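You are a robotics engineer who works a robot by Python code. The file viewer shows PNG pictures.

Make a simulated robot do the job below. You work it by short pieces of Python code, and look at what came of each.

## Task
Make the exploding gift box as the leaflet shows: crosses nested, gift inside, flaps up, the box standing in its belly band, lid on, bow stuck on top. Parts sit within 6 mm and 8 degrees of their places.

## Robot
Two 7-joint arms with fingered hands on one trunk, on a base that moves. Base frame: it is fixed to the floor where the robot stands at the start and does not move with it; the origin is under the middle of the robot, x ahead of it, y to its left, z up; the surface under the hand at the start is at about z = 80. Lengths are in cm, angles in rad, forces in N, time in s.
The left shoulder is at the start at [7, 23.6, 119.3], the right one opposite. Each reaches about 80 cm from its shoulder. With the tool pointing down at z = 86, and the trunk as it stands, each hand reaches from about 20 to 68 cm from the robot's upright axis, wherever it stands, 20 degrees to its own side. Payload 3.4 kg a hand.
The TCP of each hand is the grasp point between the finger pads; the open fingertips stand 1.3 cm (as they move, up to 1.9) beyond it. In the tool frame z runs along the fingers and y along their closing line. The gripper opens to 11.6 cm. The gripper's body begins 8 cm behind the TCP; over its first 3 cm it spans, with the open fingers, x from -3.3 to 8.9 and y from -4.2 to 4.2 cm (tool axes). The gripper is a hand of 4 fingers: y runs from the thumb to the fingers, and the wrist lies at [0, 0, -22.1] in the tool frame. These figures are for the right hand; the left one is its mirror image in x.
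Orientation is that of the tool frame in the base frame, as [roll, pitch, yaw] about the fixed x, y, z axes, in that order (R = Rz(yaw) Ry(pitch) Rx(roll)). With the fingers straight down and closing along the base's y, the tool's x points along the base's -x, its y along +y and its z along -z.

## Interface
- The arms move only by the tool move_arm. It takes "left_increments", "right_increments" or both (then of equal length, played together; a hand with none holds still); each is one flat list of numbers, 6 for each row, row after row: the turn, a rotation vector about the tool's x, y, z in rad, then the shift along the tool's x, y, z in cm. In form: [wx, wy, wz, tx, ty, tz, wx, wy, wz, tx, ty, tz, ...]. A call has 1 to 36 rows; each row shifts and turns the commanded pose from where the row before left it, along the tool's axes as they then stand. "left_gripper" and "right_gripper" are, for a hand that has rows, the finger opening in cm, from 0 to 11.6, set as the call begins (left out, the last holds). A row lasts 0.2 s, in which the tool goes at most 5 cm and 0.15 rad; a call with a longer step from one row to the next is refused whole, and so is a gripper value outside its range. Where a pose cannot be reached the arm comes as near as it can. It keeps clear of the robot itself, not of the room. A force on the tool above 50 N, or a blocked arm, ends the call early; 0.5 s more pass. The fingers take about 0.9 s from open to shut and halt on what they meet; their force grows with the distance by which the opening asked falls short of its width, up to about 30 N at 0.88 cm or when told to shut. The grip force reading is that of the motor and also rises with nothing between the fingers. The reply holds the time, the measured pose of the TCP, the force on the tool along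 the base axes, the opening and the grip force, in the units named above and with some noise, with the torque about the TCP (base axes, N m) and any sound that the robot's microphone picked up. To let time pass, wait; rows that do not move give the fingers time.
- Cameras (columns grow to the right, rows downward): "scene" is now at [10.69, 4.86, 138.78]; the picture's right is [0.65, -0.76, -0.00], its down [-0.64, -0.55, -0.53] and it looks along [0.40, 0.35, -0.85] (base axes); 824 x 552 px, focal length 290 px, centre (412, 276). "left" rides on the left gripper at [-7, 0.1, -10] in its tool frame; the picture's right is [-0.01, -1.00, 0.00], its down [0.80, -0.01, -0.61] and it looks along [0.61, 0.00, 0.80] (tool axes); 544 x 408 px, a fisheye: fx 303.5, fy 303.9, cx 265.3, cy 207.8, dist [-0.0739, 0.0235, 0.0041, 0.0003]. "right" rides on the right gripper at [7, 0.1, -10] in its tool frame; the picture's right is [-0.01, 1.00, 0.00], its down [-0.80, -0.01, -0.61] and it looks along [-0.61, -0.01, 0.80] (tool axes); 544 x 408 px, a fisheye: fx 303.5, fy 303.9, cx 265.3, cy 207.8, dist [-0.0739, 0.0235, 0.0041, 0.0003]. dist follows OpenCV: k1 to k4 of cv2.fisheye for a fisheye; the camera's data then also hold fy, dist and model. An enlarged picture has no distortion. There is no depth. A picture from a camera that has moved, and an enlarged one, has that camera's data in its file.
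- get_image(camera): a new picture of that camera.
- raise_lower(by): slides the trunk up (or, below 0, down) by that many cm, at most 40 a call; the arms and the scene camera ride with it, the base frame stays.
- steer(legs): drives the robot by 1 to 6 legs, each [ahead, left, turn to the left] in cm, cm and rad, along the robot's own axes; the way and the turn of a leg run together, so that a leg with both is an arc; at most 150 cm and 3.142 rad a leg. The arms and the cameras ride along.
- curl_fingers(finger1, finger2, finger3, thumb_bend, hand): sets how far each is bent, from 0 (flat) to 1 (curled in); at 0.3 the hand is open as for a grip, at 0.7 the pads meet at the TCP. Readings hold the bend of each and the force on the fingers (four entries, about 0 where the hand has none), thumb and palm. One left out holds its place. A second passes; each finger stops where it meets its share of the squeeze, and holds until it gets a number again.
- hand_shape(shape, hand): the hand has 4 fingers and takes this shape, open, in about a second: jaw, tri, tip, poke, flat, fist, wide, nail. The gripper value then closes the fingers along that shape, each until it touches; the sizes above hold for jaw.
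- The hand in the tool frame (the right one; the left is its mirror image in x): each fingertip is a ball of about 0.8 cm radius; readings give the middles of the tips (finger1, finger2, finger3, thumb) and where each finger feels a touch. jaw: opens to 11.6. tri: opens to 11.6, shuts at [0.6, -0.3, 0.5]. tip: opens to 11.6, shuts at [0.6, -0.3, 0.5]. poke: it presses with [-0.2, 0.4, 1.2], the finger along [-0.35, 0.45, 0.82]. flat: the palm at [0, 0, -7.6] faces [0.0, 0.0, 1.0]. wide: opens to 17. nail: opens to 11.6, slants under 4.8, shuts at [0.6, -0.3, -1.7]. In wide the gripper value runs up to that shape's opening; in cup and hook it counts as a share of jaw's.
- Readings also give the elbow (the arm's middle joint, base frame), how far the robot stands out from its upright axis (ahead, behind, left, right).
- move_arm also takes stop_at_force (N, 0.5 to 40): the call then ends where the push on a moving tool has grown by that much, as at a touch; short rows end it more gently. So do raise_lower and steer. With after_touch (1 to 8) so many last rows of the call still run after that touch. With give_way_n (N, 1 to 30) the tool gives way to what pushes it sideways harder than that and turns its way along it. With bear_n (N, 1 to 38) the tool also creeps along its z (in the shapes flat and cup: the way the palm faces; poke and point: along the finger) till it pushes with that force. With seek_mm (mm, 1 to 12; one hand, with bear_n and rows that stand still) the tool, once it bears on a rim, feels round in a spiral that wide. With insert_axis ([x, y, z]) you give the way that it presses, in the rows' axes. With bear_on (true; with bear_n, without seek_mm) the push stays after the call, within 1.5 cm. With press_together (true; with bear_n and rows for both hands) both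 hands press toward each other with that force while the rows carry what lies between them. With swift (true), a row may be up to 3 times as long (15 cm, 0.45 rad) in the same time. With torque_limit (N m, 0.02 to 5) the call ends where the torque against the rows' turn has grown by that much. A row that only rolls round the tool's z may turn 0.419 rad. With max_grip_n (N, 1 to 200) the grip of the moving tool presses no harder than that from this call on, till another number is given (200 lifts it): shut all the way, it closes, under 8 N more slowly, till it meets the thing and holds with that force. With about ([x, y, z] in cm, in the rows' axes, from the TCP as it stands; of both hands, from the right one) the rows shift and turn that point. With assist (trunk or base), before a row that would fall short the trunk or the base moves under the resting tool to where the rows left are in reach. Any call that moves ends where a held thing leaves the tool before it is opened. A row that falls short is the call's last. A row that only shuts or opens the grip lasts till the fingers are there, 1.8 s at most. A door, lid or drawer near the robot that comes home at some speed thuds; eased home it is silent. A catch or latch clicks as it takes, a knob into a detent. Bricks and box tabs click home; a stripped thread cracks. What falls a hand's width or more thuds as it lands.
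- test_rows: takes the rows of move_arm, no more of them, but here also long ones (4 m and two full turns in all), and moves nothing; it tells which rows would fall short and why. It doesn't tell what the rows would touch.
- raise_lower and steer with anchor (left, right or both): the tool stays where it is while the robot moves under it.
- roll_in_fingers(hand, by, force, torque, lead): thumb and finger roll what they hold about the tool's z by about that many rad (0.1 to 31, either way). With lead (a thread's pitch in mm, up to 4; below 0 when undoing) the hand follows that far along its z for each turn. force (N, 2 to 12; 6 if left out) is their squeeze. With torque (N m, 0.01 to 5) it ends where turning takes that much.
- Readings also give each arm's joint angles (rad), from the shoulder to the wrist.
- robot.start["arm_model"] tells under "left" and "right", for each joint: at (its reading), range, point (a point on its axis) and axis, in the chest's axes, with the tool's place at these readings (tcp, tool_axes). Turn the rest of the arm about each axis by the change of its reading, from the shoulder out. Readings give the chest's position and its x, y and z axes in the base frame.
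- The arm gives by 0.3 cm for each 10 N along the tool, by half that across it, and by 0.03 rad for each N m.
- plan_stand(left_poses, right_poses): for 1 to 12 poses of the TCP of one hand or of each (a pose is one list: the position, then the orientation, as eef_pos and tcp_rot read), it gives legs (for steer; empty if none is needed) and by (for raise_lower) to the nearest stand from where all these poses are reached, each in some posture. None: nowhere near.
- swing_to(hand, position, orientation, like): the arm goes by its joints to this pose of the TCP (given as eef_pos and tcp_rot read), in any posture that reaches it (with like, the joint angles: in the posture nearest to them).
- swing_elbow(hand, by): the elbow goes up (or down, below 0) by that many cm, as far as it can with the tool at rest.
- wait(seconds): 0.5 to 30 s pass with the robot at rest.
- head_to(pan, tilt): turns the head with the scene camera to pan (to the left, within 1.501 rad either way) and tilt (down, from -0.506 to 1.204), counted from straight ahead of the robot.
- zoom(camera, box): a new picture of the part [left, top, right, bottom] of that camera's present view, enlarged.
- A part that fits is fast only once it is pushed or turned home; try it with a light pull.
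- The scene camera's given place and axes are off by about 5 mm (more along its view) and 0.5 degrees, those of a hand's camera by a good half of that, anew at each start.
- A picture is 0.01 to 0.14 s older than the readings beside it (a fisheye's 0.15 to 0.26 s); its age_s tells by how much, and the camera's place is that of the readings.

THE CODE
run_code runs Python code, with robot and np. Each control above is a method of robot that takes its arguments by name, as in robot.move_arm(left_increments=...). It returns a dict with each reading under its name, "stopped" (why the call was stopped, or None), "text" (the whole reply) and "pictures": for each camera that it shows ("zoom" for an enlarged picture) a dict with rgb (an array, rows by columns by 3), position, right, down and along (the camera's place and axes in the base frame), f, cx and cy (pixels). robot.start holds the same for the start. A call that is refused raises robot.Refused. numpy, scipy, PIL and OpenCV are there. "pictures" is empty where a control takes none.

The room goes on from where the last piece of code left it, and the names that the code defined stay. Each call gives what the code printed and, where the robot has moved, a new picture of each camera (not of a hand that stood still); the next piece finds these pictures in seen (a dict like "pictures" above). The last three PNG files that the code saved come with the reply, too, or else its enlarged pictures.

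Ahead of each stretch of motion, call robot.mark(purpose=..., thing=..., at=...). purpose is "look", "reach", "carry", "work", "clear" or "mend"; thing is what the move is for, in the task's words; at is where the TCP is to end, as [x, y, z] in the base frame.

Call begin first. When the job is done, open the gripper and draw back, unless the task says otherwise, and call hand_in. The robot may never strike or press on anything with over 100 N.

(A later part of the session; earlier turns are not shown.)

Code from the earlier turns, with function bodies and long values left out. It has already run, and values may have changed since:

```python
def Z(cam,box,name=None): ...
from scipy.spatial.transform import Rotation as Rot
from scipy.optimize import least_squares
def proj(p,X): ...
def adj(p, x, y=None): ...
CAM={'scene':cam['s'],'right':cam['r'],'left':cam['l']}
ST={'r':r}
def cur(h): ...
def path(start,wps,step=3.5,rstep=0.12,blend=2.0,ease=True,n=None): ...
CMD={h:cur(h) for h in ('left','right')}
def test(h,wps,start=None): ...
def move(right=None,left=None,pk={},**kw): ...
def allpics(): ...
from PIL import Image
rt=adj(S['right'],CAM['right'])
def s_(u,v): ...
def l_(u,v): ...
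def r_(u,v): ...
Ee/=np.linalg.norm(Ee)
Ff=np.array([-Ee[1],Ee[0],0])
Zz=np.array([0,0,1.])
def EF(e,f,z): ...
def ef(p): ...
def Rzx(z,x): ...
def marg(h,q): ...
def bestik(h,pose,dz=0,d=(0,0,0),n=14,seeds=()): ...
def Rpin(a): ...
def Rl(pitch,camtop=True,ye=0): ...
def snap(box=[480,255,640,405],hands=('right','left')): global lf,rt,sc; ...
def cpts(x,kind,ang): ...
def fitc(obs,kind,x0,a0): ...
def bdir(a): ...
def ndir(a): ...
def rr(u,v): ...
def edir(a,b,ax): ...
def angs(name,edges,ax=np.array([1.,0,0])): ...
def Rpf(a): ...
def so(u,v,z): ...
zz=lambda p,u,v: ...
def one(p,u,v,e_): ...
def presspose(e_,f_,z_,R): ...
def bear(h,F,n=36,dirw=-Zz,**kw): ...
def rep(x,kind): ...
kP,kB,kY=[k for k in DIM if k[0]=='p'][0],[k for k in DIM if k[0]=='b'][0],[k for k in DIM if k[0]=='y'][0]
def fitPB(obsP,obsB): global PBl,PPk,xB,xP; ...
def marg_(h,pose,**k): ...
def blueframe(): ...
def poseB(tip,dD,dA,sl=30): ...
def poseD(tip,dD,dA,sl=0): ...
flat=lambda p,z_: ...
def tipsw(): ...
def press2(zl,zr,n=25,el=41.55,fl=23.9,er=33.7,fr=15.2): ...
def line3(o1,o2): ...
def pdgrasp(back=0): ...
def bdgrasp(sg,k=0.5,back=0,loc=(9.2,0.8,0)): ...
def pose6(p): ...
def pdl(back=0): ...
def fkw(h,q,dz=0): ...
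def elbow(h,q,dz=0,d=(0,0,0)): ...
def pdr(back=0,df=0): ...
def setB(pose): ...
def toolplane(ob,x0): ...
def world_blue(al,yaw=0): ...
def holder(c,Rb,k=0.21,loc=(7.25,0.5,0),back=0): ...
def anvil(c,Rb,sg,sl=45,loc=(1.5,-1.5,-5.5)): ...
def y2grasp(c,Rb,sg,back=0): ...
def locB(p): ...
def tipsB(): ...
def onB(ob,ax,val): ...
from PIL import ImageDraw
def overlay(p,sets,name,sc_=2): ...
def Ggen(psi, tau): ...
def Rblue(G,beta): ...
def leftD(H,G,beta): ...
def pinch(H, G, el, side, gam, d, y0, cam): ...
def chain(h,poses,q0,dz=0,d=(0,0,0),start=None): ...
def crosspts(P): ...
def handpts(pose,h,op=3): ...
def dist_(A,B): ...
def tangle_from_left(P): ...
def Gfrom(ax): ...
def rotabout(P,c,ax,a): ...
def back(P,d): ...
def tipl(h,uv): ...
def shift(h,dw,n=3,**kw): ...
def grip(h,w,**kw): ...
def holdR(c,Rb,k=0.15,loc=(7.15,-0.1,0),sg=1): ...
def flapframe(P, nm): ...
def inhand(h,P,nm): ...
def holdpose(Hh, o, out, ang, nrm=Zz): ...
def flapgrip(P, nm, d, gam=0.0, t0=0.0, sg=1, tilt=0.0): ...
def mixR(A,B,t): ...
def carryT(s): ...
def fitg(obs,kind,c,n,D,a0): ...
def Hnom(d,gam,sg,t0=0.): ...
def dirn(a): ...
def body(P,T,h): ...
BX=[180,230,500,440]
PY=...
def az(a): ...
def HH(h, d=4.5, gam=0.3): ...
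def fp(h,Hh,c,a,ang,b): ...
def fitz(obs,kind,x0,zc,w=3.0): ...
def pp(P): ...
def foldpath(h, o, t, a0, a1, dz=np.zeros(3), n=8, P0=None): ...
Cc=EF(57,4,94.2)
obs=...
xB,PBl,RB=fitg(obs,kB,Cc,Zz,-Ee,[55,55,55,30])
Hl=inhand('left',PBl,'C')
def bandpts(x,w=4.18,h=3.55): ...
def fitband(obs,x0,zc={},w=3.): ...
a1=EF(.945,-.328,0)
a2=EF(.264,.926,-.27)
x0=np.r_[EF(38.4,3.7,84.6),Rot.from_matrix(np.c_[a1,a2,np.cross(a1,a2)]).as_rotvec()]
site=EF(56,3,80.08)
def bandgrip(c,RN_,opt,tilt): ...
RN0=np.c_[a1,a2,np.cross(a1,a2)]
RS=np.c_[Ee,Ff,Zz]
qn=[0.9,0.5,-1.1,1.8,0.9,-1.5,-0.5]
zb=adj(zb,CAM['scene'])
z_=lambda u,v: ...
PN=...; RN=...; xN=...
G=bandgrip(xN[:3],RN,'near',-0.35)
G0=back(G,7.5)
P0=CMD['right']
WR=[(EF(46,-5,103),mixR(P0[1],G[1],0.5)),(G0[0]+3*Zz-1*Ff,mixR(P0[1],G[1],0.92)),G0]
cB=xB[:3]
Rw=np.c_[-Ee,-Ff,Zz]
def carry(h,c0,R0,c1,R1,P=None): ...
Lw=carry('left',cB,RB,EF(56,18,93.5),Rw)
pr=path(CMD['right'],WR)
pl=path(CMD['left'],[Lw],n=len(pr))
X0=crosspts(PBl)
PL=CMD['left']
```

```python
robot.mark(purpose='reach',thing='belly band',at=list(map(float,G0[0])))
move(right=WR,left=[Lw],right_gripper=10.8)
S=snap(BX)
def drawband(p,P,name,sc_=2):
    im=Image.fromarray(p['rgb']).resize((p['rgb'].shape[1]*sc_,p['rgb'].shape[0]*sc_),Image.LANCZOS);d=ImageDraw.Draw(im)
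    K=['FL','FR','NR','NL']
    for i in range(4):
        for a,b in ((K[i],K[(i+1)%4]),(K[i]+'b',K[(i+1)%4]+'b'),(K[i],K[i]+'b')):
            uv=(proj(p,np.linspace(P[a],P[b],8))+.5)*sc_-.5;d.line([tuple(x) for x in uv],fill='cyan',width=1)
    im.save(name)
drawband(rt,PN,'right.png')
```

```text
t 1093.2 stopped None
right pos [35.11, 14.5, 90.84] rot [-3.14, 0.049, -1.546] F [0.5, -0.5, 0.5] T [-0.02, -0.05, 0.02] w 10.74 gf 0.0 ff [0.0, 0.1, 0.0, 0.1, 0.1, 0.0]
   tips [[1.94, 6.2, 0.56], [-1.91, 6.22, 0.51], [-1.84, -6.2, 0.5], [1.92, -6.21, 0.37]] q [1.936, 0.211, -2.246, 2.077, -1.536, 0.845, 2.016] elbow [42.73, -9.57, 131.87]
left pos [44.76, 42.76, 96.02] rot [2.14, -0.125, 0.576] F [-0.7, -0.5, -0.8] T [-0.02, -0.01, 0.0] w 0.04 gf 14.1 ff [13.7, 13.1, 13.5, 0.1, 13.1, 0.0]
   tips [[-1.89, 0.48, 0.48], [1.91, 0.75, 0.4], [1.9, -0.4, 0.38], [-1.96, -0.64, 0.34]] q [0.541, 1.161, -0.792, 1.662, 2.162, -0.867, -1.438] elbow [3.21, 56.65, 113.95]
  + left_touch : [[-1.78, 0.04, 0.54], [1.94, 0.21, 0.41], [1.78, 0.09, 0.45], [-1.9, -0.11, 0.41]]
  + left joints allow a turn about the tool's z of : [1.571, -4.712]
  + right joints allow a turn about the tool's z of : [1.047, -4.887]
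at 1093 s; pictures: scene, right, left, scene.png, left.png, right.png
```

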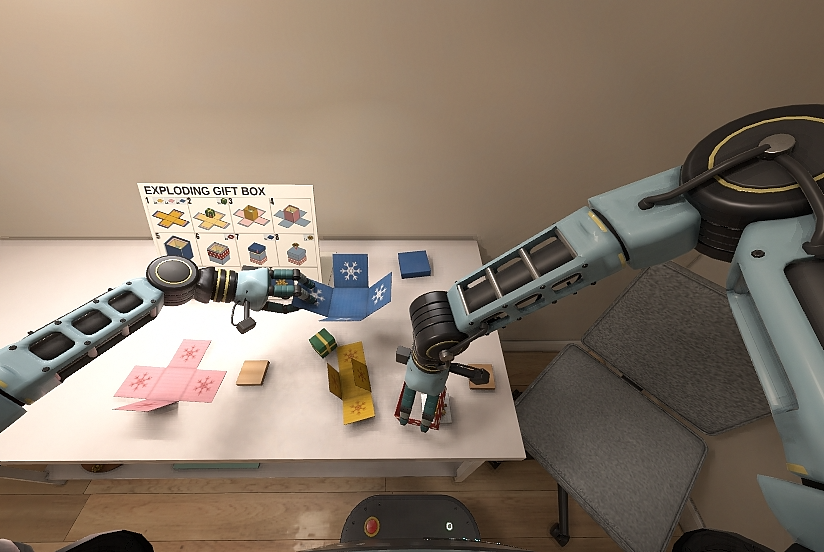

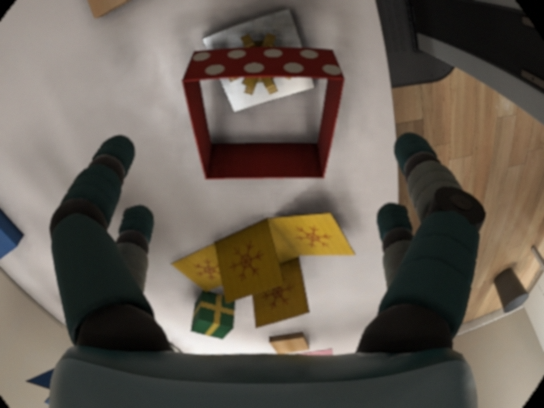

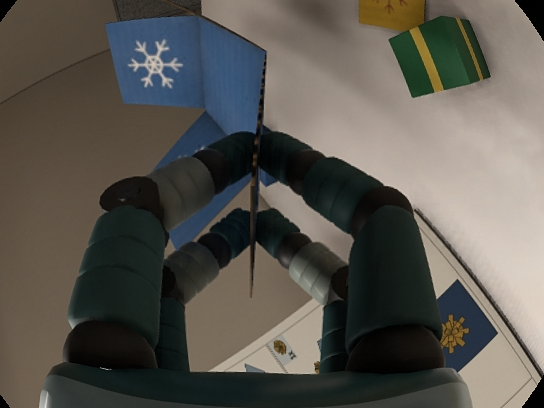

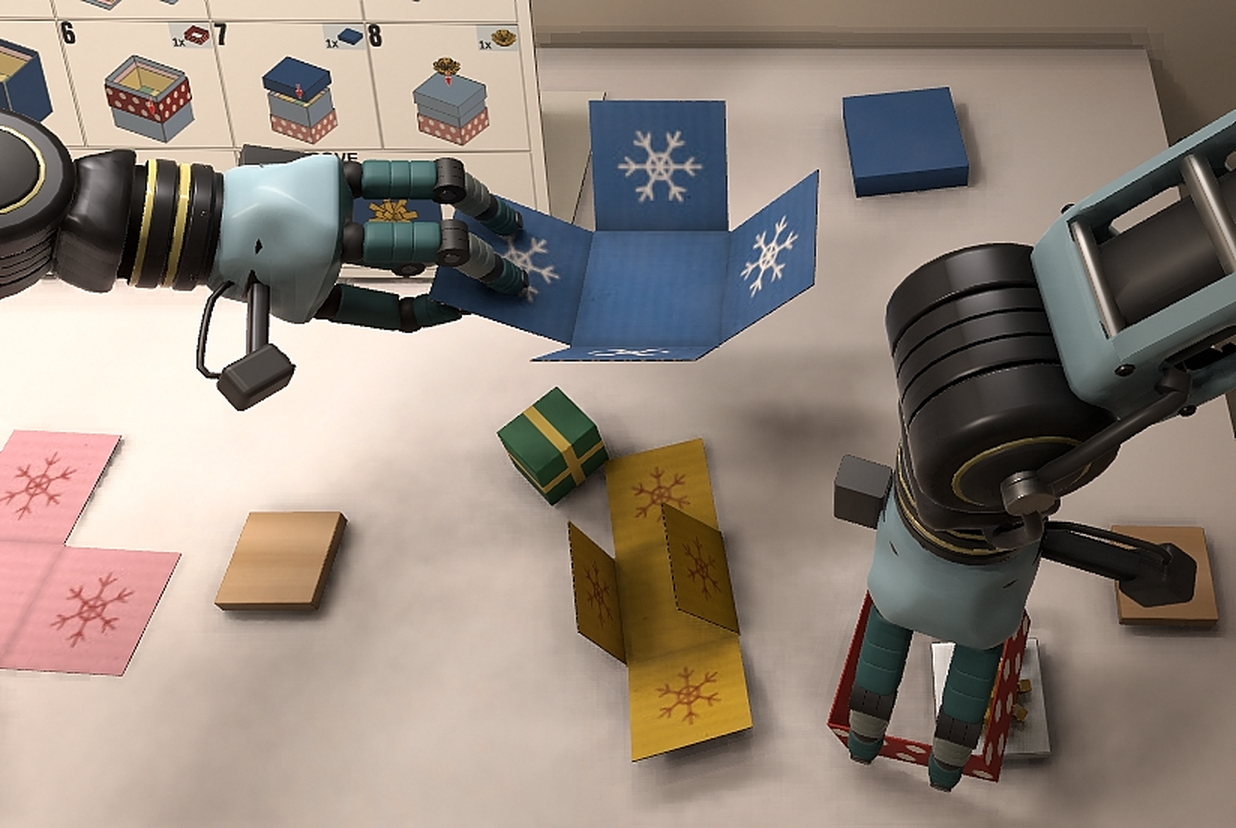

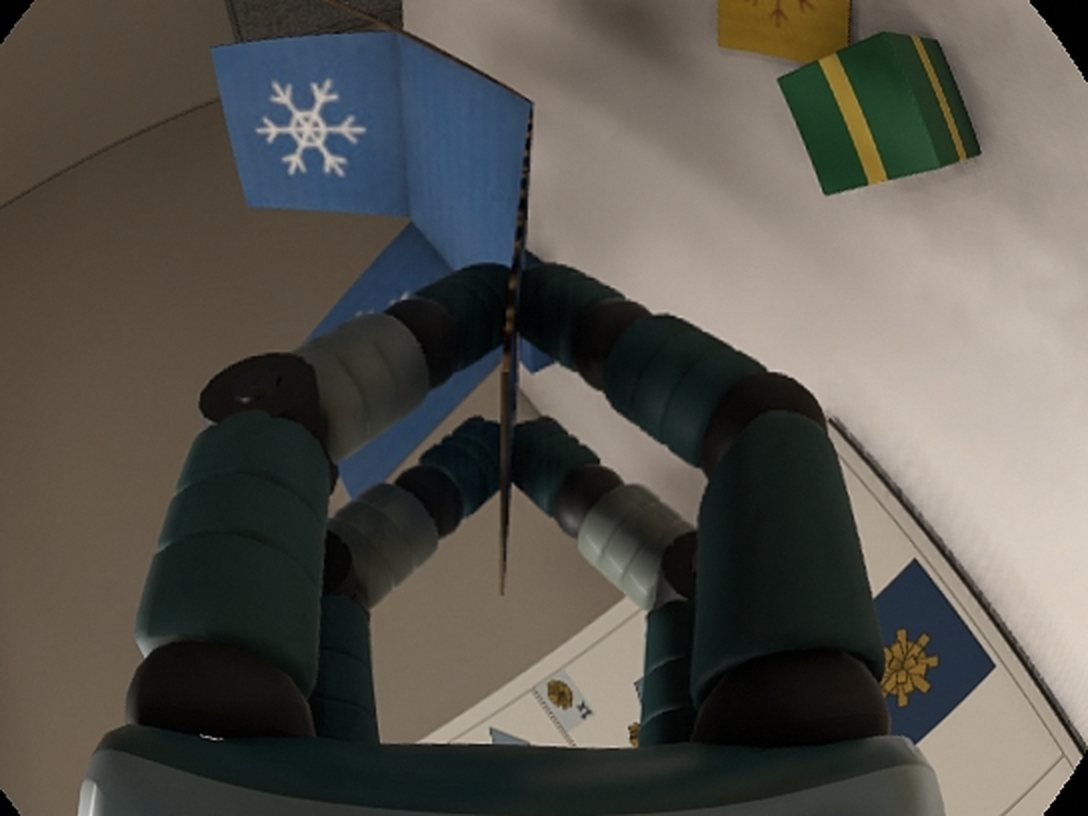

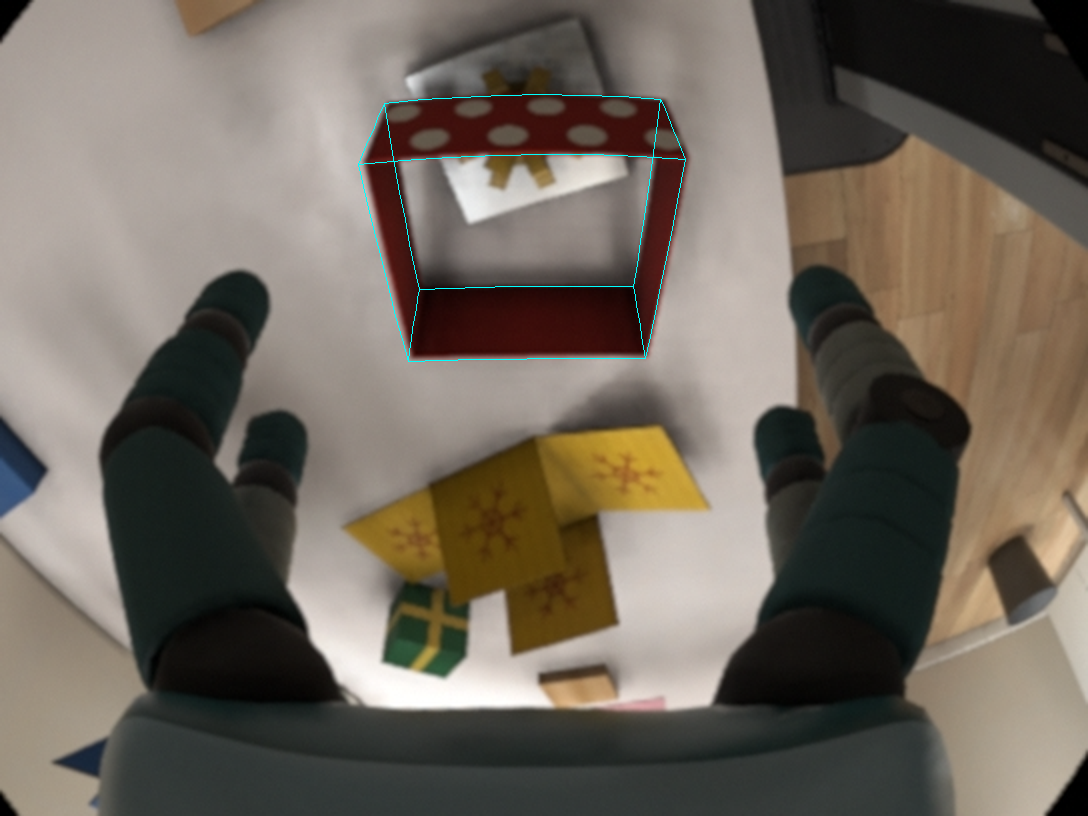

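```python
robot.mark(purpose='reach',thing='belly band',at=list(map(float,G[0])))
move(right=[G],pk=dict(step=2.5))
r=grip('right',0,max_grip_n=7);print(r['right_fingertips'],r.get('right_touch'))
S=snap(BX,hands=('right',));drawband(rt,PN,'right.png')
```

```text
t 1094.8 stopped None
right pos [34.87, 14.69, 83.56] rot [-3.14, 0.049, -1.546] F [-0.7, 0.4, 0.0] T [0.03, -0.02, -0.03] w 10.74 gf 0.1 ff [0.0, 0.0, 0.0, 0.1, 0.0, 0.1]
   tips [[1.94, 6.2, 0.56], [-1.91, 6.22, 0.51], [-1.84, -6.2, 0.5], [1.92, -6.21, 0.37]] q [1.651, 0.18, -2.281, 1.92, -1.791, 0.848, 2.077] elbow [43.8, -7.81, 125.17]
  + left_touch : [[-1.79, -0.02, 0.51], [1.88, 0.22, 0.49], [1.8, 0.18, 0.53], [-1.93, -0.14, 0.38]]
  + right joints allow a turn about the tool's z of : [1.047, -5.061]
right w 7.96 [5.5, 4.0, 3.7, 0.0, 5.7, 0.0] F [0.6, -0.4, 0.5] None
[[1.95, 4.91, 0.49], [-1.9, 4.93, 0.54], [-1.91, -4.81, 0.51], [1.9, -4.56, 0.48]] [[1.85, 4.29, 0.42], [-1.8, 4.26, 0.48], [-1.86, -4.07, 0.53], [1.89, -4.15, 0.52]]
at 1096 s; pictures: scene, right, scene.png, right.png
```

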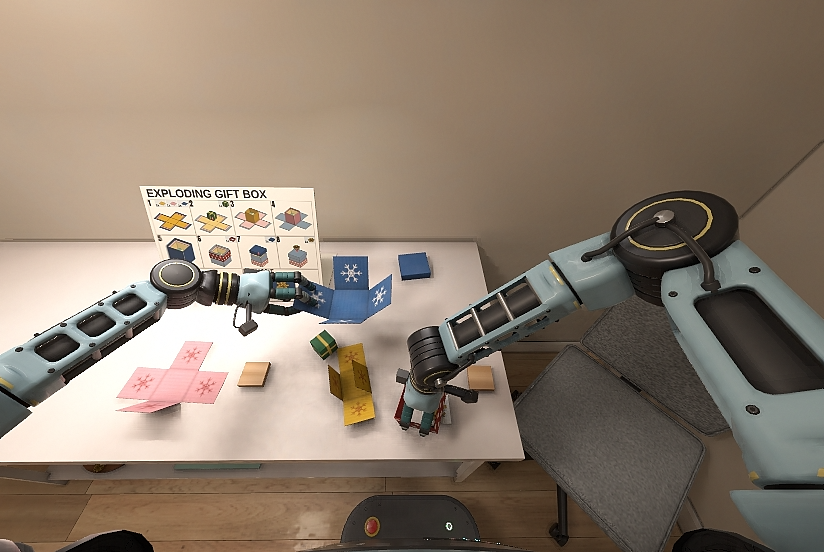

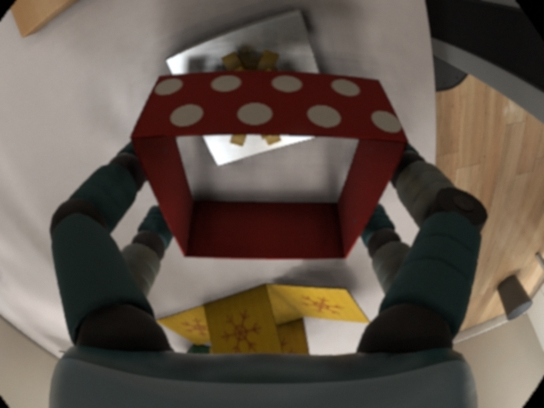

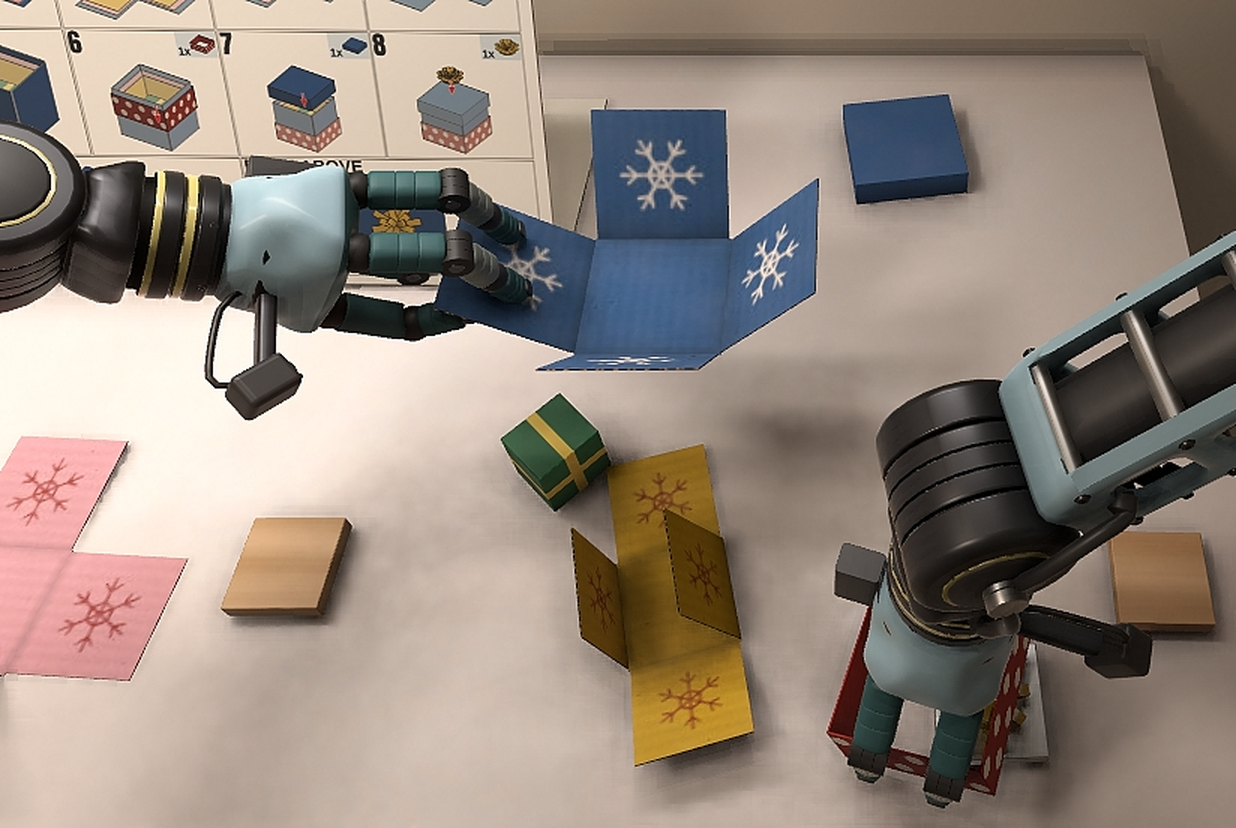

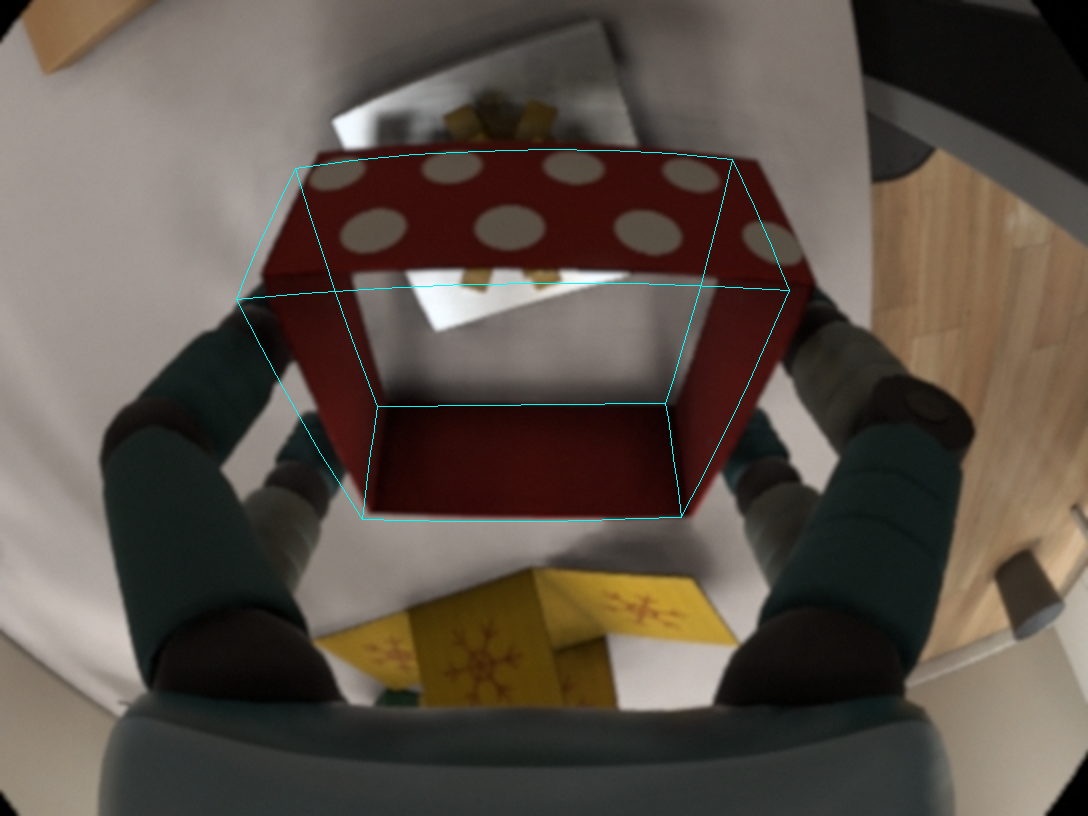

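```python
xN,PN,RN=fitband({'FR':[r_(263,274)],'NR':[r_(814,284)],'NL':[r_(691,517)],'FL':[r_(366,513)],'FRb':[r_(318,152)],'NRb':[r_(758,160)]},xN,{'FLb':80.08,'NLb':80.08})
Pc=cur('right');T=carry('right',xN[:3],RN,site+3.55*Zz,RS,P=Pc);print(pp(T))
WR=[(Pc[0]+4*Zz,Pc[1]),(T[0]+3.5*Zz-4*Ee,T[1]),(T[0]+0.8*Zz,T[1])]
print(chain('right',WR,ST['r']['right_joint angles'],start=Pc))
robot.mark(purpose='carry',thing='belly band',at=list(map(float,T[0])))
move(right=WR)
r=move(right=[(T[0]-0.2*Zz,T[1])],pk=dict(n=5,ease=False),stop_at_force=2.5)
S=snap(BX);print(ef(cur('right')[0]-T[0]))
```

```text
0.06
{'FL': [42.96, 5.4, 83.49], 'FLb': [42.64, 4.47, 80.08], 'FR': [40.36, -2.2, 85.81], 'FRb': [40.04, -3.13, 82.4], 'NR': [32.45, 0.52, 85.81], 'NRb': [32.13, -0.41, 82.4], 'NL': [35.06, 8.11, 83.49], 'NLb': [34.74, 7.18, 80.08]}
p [56.1   3.12 82.51] z [ 0.    0.32 -0.95] y [-1.   -0.03 -0.01] x [ 0.03 -0.95 -0.32]
[(0.35, 0.0, [1.73, 0.22, -2.22, 1.99, -1.71, 0.91, 2.05]), (0.53, 0.0, [1.49, 0.37, -2.04, 1.47, -1.39, 0.79, 0.94]), (0.59, 0.0, [1.38, 0.26, -1.98, 1.17, -1.3, 0.83, 0.74])]
t 1099.0 stopped None
right pos [51.94, 20.99, 83.47] rot [-3.135, 0.33, -1.217] F [0.1, -0.2, 0.4] T [0.01, 0.0, 0.03] w 7.77 gf 6.9 ff [7.4, 6.0, 5.8, 0.1, 7.7, 0.0]
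   tips [[1.9, 4.89, 0.39], [-1.9, 4.93, 0.54], [-1.92, -4.66, 0.52], [1.83, -4.53, 0.34]] q [1.414, 0.281, -1.997, 1.223, -1.297, 0.824, 0.766] elbow [43.36, -10.77, 118.76]
  + left_touch : [[-1.72, 0.06, 0.53], [1.89, 0.14, 0.35], [1.84, 0.06, 0.43], [-2.04, -0.15, 0.32]]
  + right_touch : [[1.9, 4.43, 0.44], [-1.79, 4.3, 0.52], [-1.88, -4.08, 0.45], [1.88, -4.0, 0.44]]
  + right joints allow a turn about the tool's z of : [2.618, -3.665]
t 1100.5 stopped None
right pos [52.08, 21.07, 82.44] rot [-3.133, 0.33, -1.217] F [-0.5, 0.2, 2.2] T [-0.03, -0.02, -0.01] w 7.76 gf 7.2 ff [7.5, 6.0, 5.7, 0.1, 7.8, 0.0]
   tips [[1.9, 4.89, 0.39], [-1.9, 4.93, 0.54], [-1.92, -4.66, 0.52], [1.83, -4.53, 0.34]] q [1.389, 0.267, -1.997, 1.187, -1.295, 0.815, 0.745] elbow [43.06, -10.26, 118.07]
  + left_touch : [[-1.8, 0.03, 0.46], [1.96, 0.29, 0.39], [1.82, 0.06, 0.44], [-1.98, -0.14, 0.39]]
  + right_touch : [[1.89, 4.43, 0.4], [-1.79, 4.3, 0.44], [-1.87, -4.15, 0.52], [1.92, -3.97, 0.39]]
  + right joints allow a turn about the tool's z of : [2.618, -3.665]
[-0.01  0.17 -0.07]
at 1100 s; pictures: scene, right, scene.png, right.png, left.png
```

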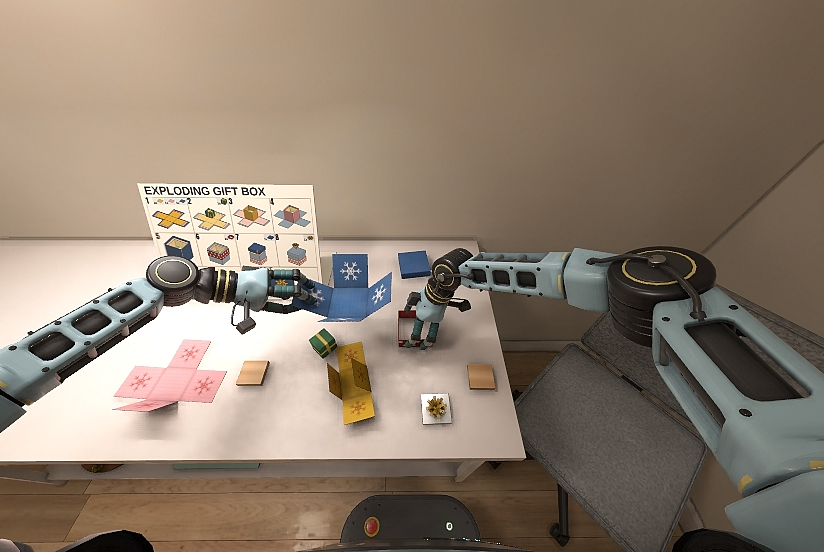

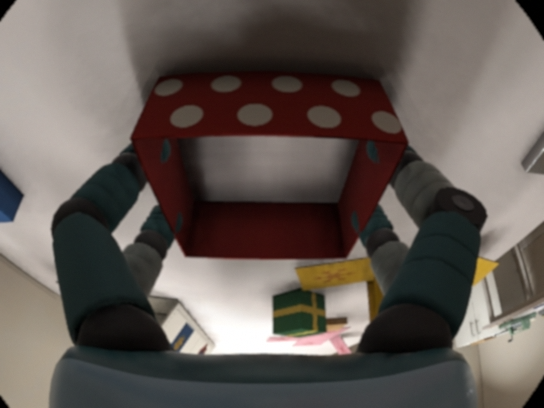

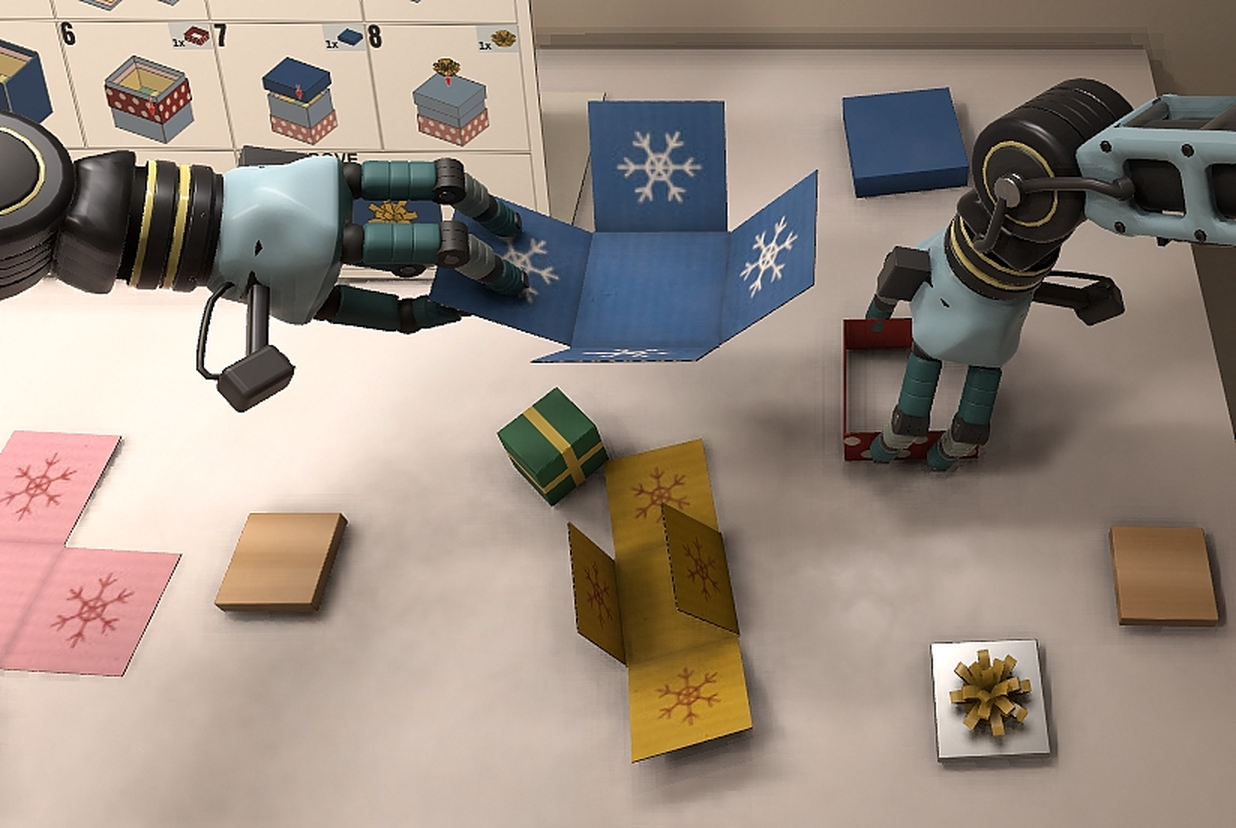

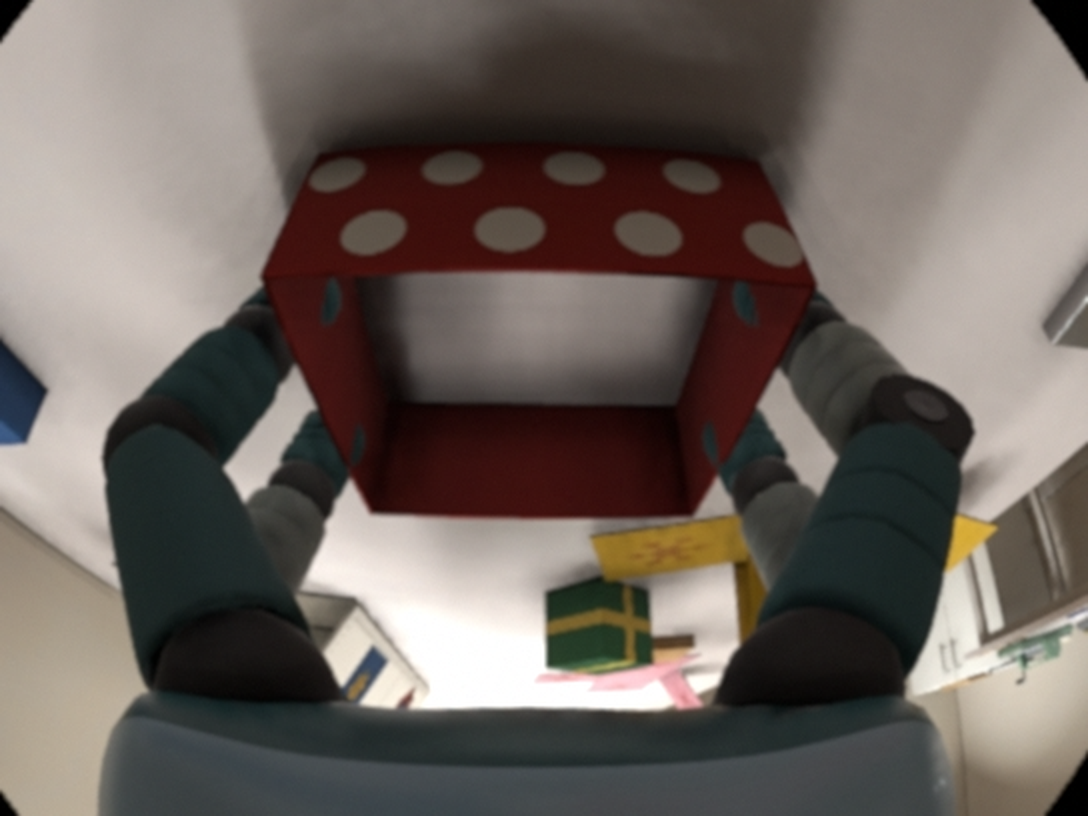

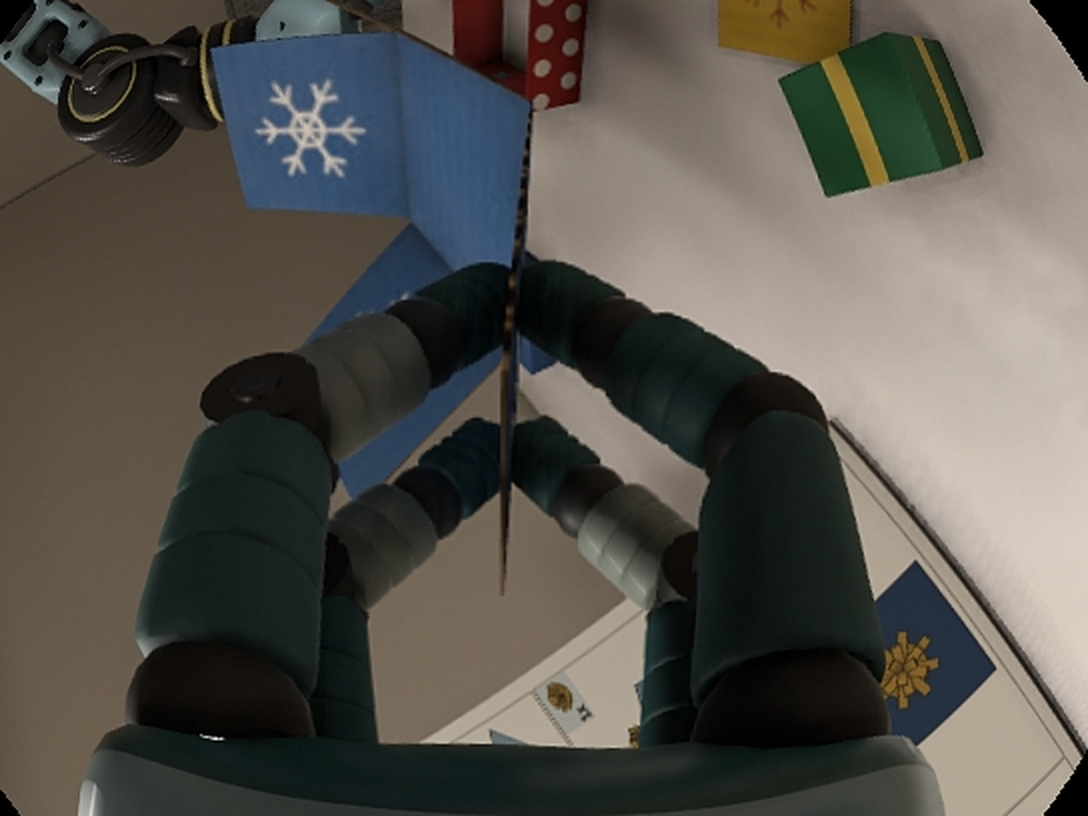

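```python
Pc=CMD['right'];RV=(Pc[0]-14*Ff+2.0*Zz,Pc[1])
robot.mark(purpose='clear',thing='belly band',at=list(map(float,RV[0])))
grip('right',11.2)
move(right=[(Pc[0]-2*Ff+0.8*Zz,Pc[1]),RV])
S=snap(BX)
zb=adj(Z('scene',[385,300,445,355],'z.png'),CAM['scene'])
```

```text
right w 11.32 [0.0, 0.1, 0.0, 0.0, 0.1, 0.0] F [0.0, -0.5, 0.1] None
t 1103.3 stopped None
right pos [56.59, 7.67, 84.39] rot [-3.135, 0.332, -1.217] F [0.3, -1.0, 0.2] T [-0.01, 0.02, 0.01] w 11.33 gf 0.1 ff [0.0, 0.0, 0.1, 0.0, 0.0, 0.0]
   tips [[1.89, 6.44, 0.47], [-1.92, 6.39, 0.54], [-1.86, -6.38, 0.52], [1.92, -6.49, 0.48]] q [1.466, 0.653, -2.016, 1.386, -1.234, 0.857, 0.508] elbow [42.97, -20.98, 120.16]
  + left_touch : [[-1.83, 0.01, 0.53], [1.91, 0.26, 0.35], [1.71, 0.1, 0.49], [-1.89, -0.14, 0.36]]
  + right joints allow a turn about the tool's z of : [2.793, -3.491]
at 1103 s; pictures: scene, right, right.png, left.png, z.png
```

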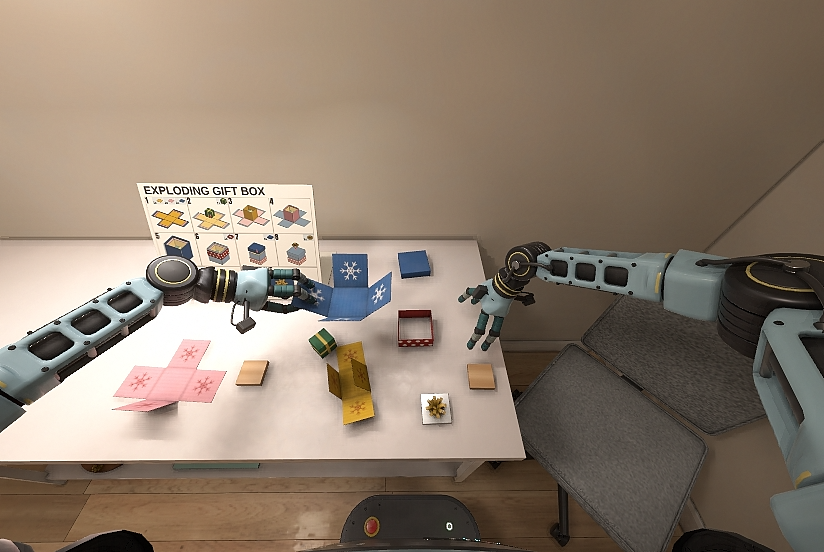

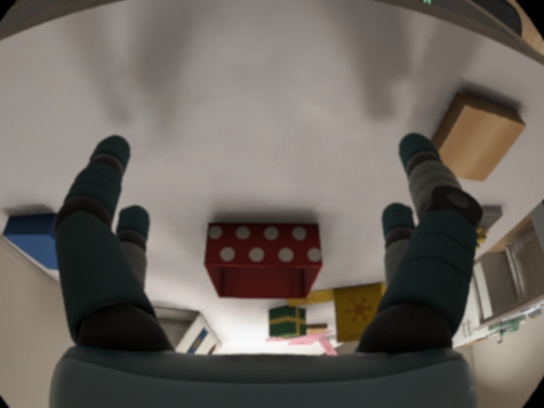

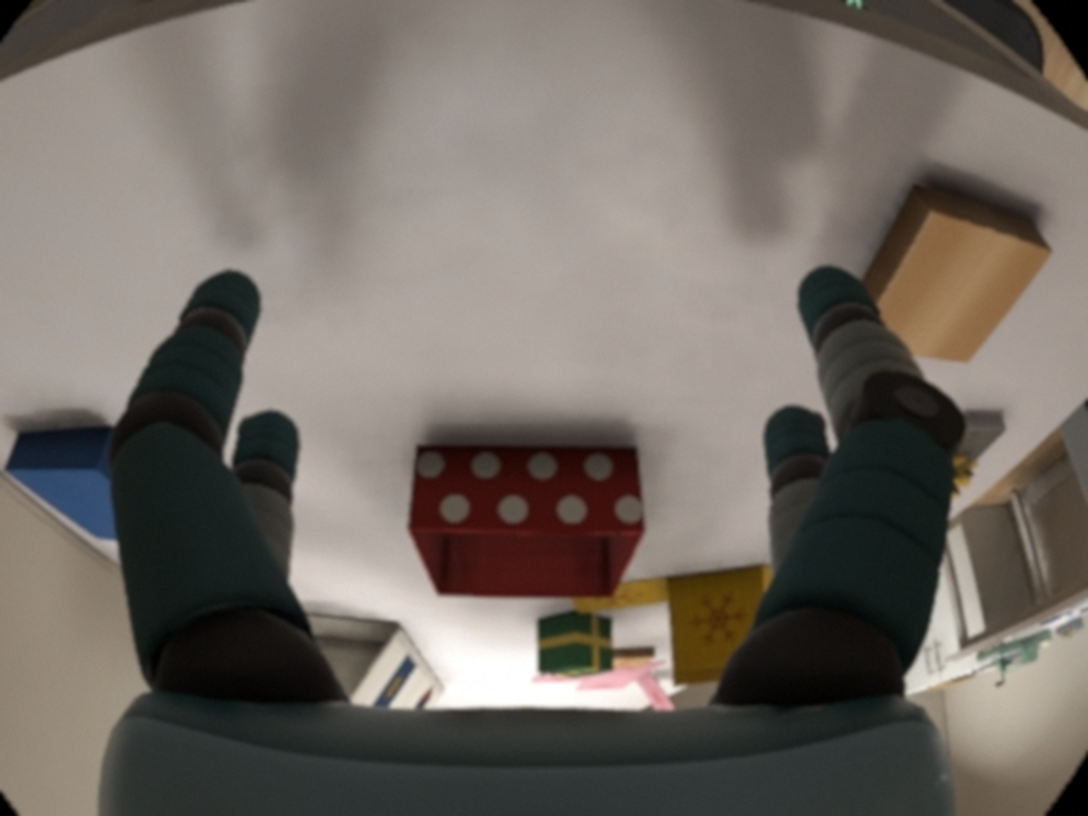

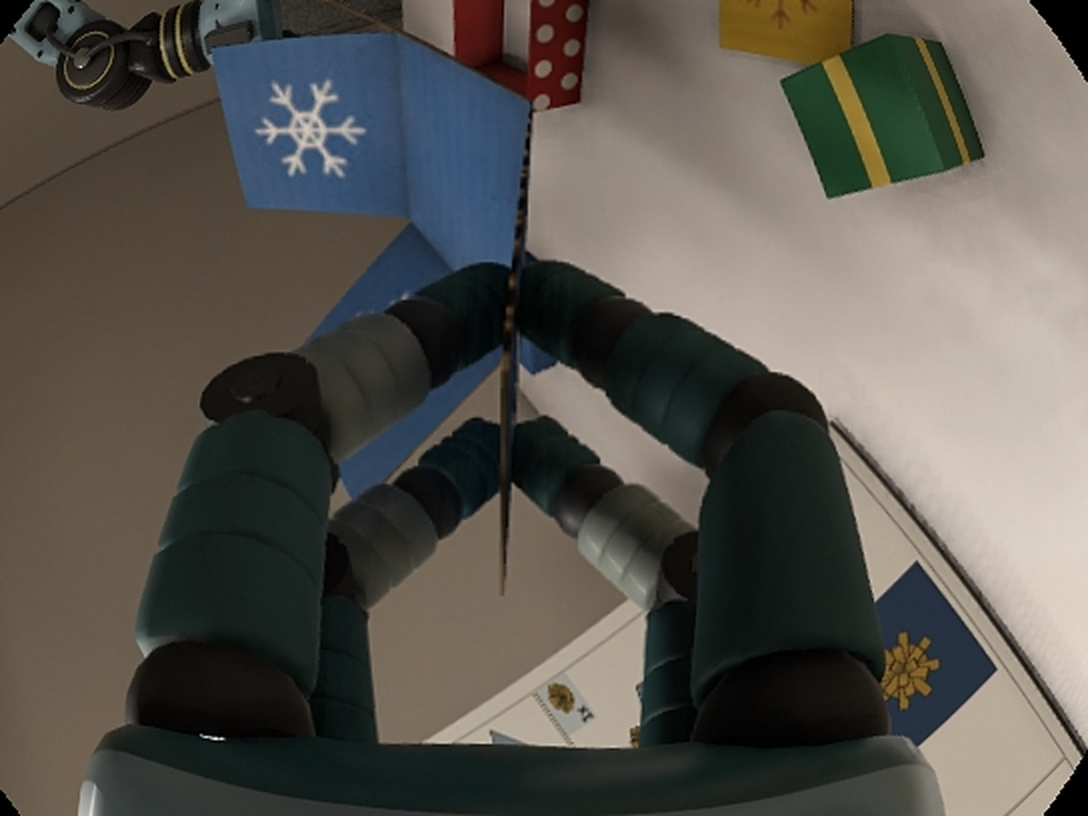

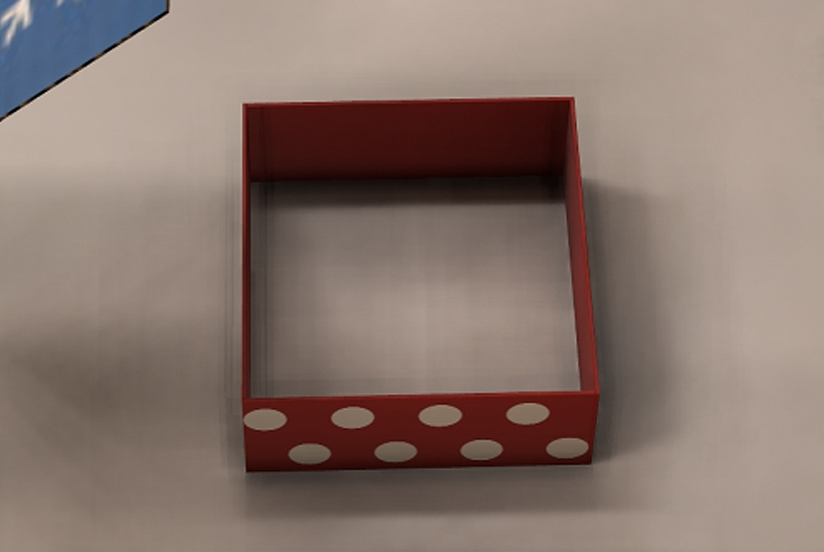

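```python
xN,PN,RN=fitband({'FL':[z_(243,102),r_(438,594)],'FR':[z_(575,96),r_(409,527)],'NR':[z_(600,393),r_(645,529)],'NL':[z_(242,400),r_(614,596)],'NLb':[z_(246,472)],'NRb':[z_(592,463),r_(637,448)],'FRb':[r_(417,446)]},np.r_[site+3.55*Zz,Rot.from_matrix(RS).as_rotvec()],{'FLb':80.08,'NLb':80.08,'FRb':80.08,'NRb':80.08})
print(ef(xN[:3]),np.degrees(np.arctan2(RN[:,0]@Ff,RN[:,0]@Ee)))
Rw2=np.c_[-RN[:,0],-RN[:,1],RN[:,2]]
T=carry('left',EF(56,18,93.5),Rw,xN[:3]+0.9*Zz,Rw2)
WL=[(T[0]+6*Zz+3*Ff,T[1]),(T[0]+2*Zz,T[1]),T]
print(chain('left',WL,ST['r']['left_joint angles'],start=cur('left')))
YG=np.vstack([crosspts(PY),[EF(e,f,84.4) for e,f in ((52.65,22.8),(49.2,25.4),(51.5,28.5),(54.95,25.9))]])
print(min(dist_(handpts(P,'left',0),(YG,np.zeros(len(YG)))) for P in WL))
robot.mark(purpose='carry',thing='blue cross (onto the belly band)',at=list(map(float,T[0])))
move(left=WL,pk=dict(step=2.5))
S=snap([330,270,490,380])
```

```text
0.17
{'FL': [60.07, 7.39, 83.63], 'FLb': [60.07, 7.39, 80.08], 'FR': [60.1, -0.97, 83.63], 'FRb': [60.1, -0.97, 80.08], 'NR': [51.74, -1.0, 83.64], 'NRb': [51.74, -1.01, 80.09], 'NL': [51.71, 7.36, 83.63], 'NLb': [51.71, 7.35, 80.08]}
[55.91  3.19 83.63] 0.21241862232906106
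[(0.79, 0.0, [0.64, 0.93, -0.98, 1.72, 1.83, -0.68, -1.14]), (0.89, 0.0, [0.62, 0.82, -1.03, 1.63, 1.77, -0.62, -1.16]), (0.94, 0.0, [0.59, 0.78, -1.03, 1.57, 1.8, -0.61, -1.24])]
3.688407981077562
t 1106.5 stopped None
left pos [49.46, 28.57, 87.12] rot [2.142, -0.125, 0.576] F [-0.4, 0.3, 0.0] T [0.0, 0.04, -0.02] w 0.04 gf 14.0 ff [13.2, 12.1, 12.4, 0.0, 12.9, 0.1]
   tips [[-1.89, 0.48, 0.48], [1.91, 0.75, 0.4], [1.89, -0.47, 0.51], [-1.96, -0.64, 0.34]] q [0.581, 0.777, -1.018, 1.574, 1.775, -0.613, -1.227] elbow [9.7, 51.88, 107.04]
  + left_touch : [[-1.77, 0.01, 0.53], [1.96, 0.18, 0.41], [1.83, 0.09, 0.5], [-1.98, -0.09, 0.41]]
  + left joints allow a turn about the tool's z of : [1.745, -4.887]
at 1107 s; pictures: scene, left, scene.png, right.png, left.png
```

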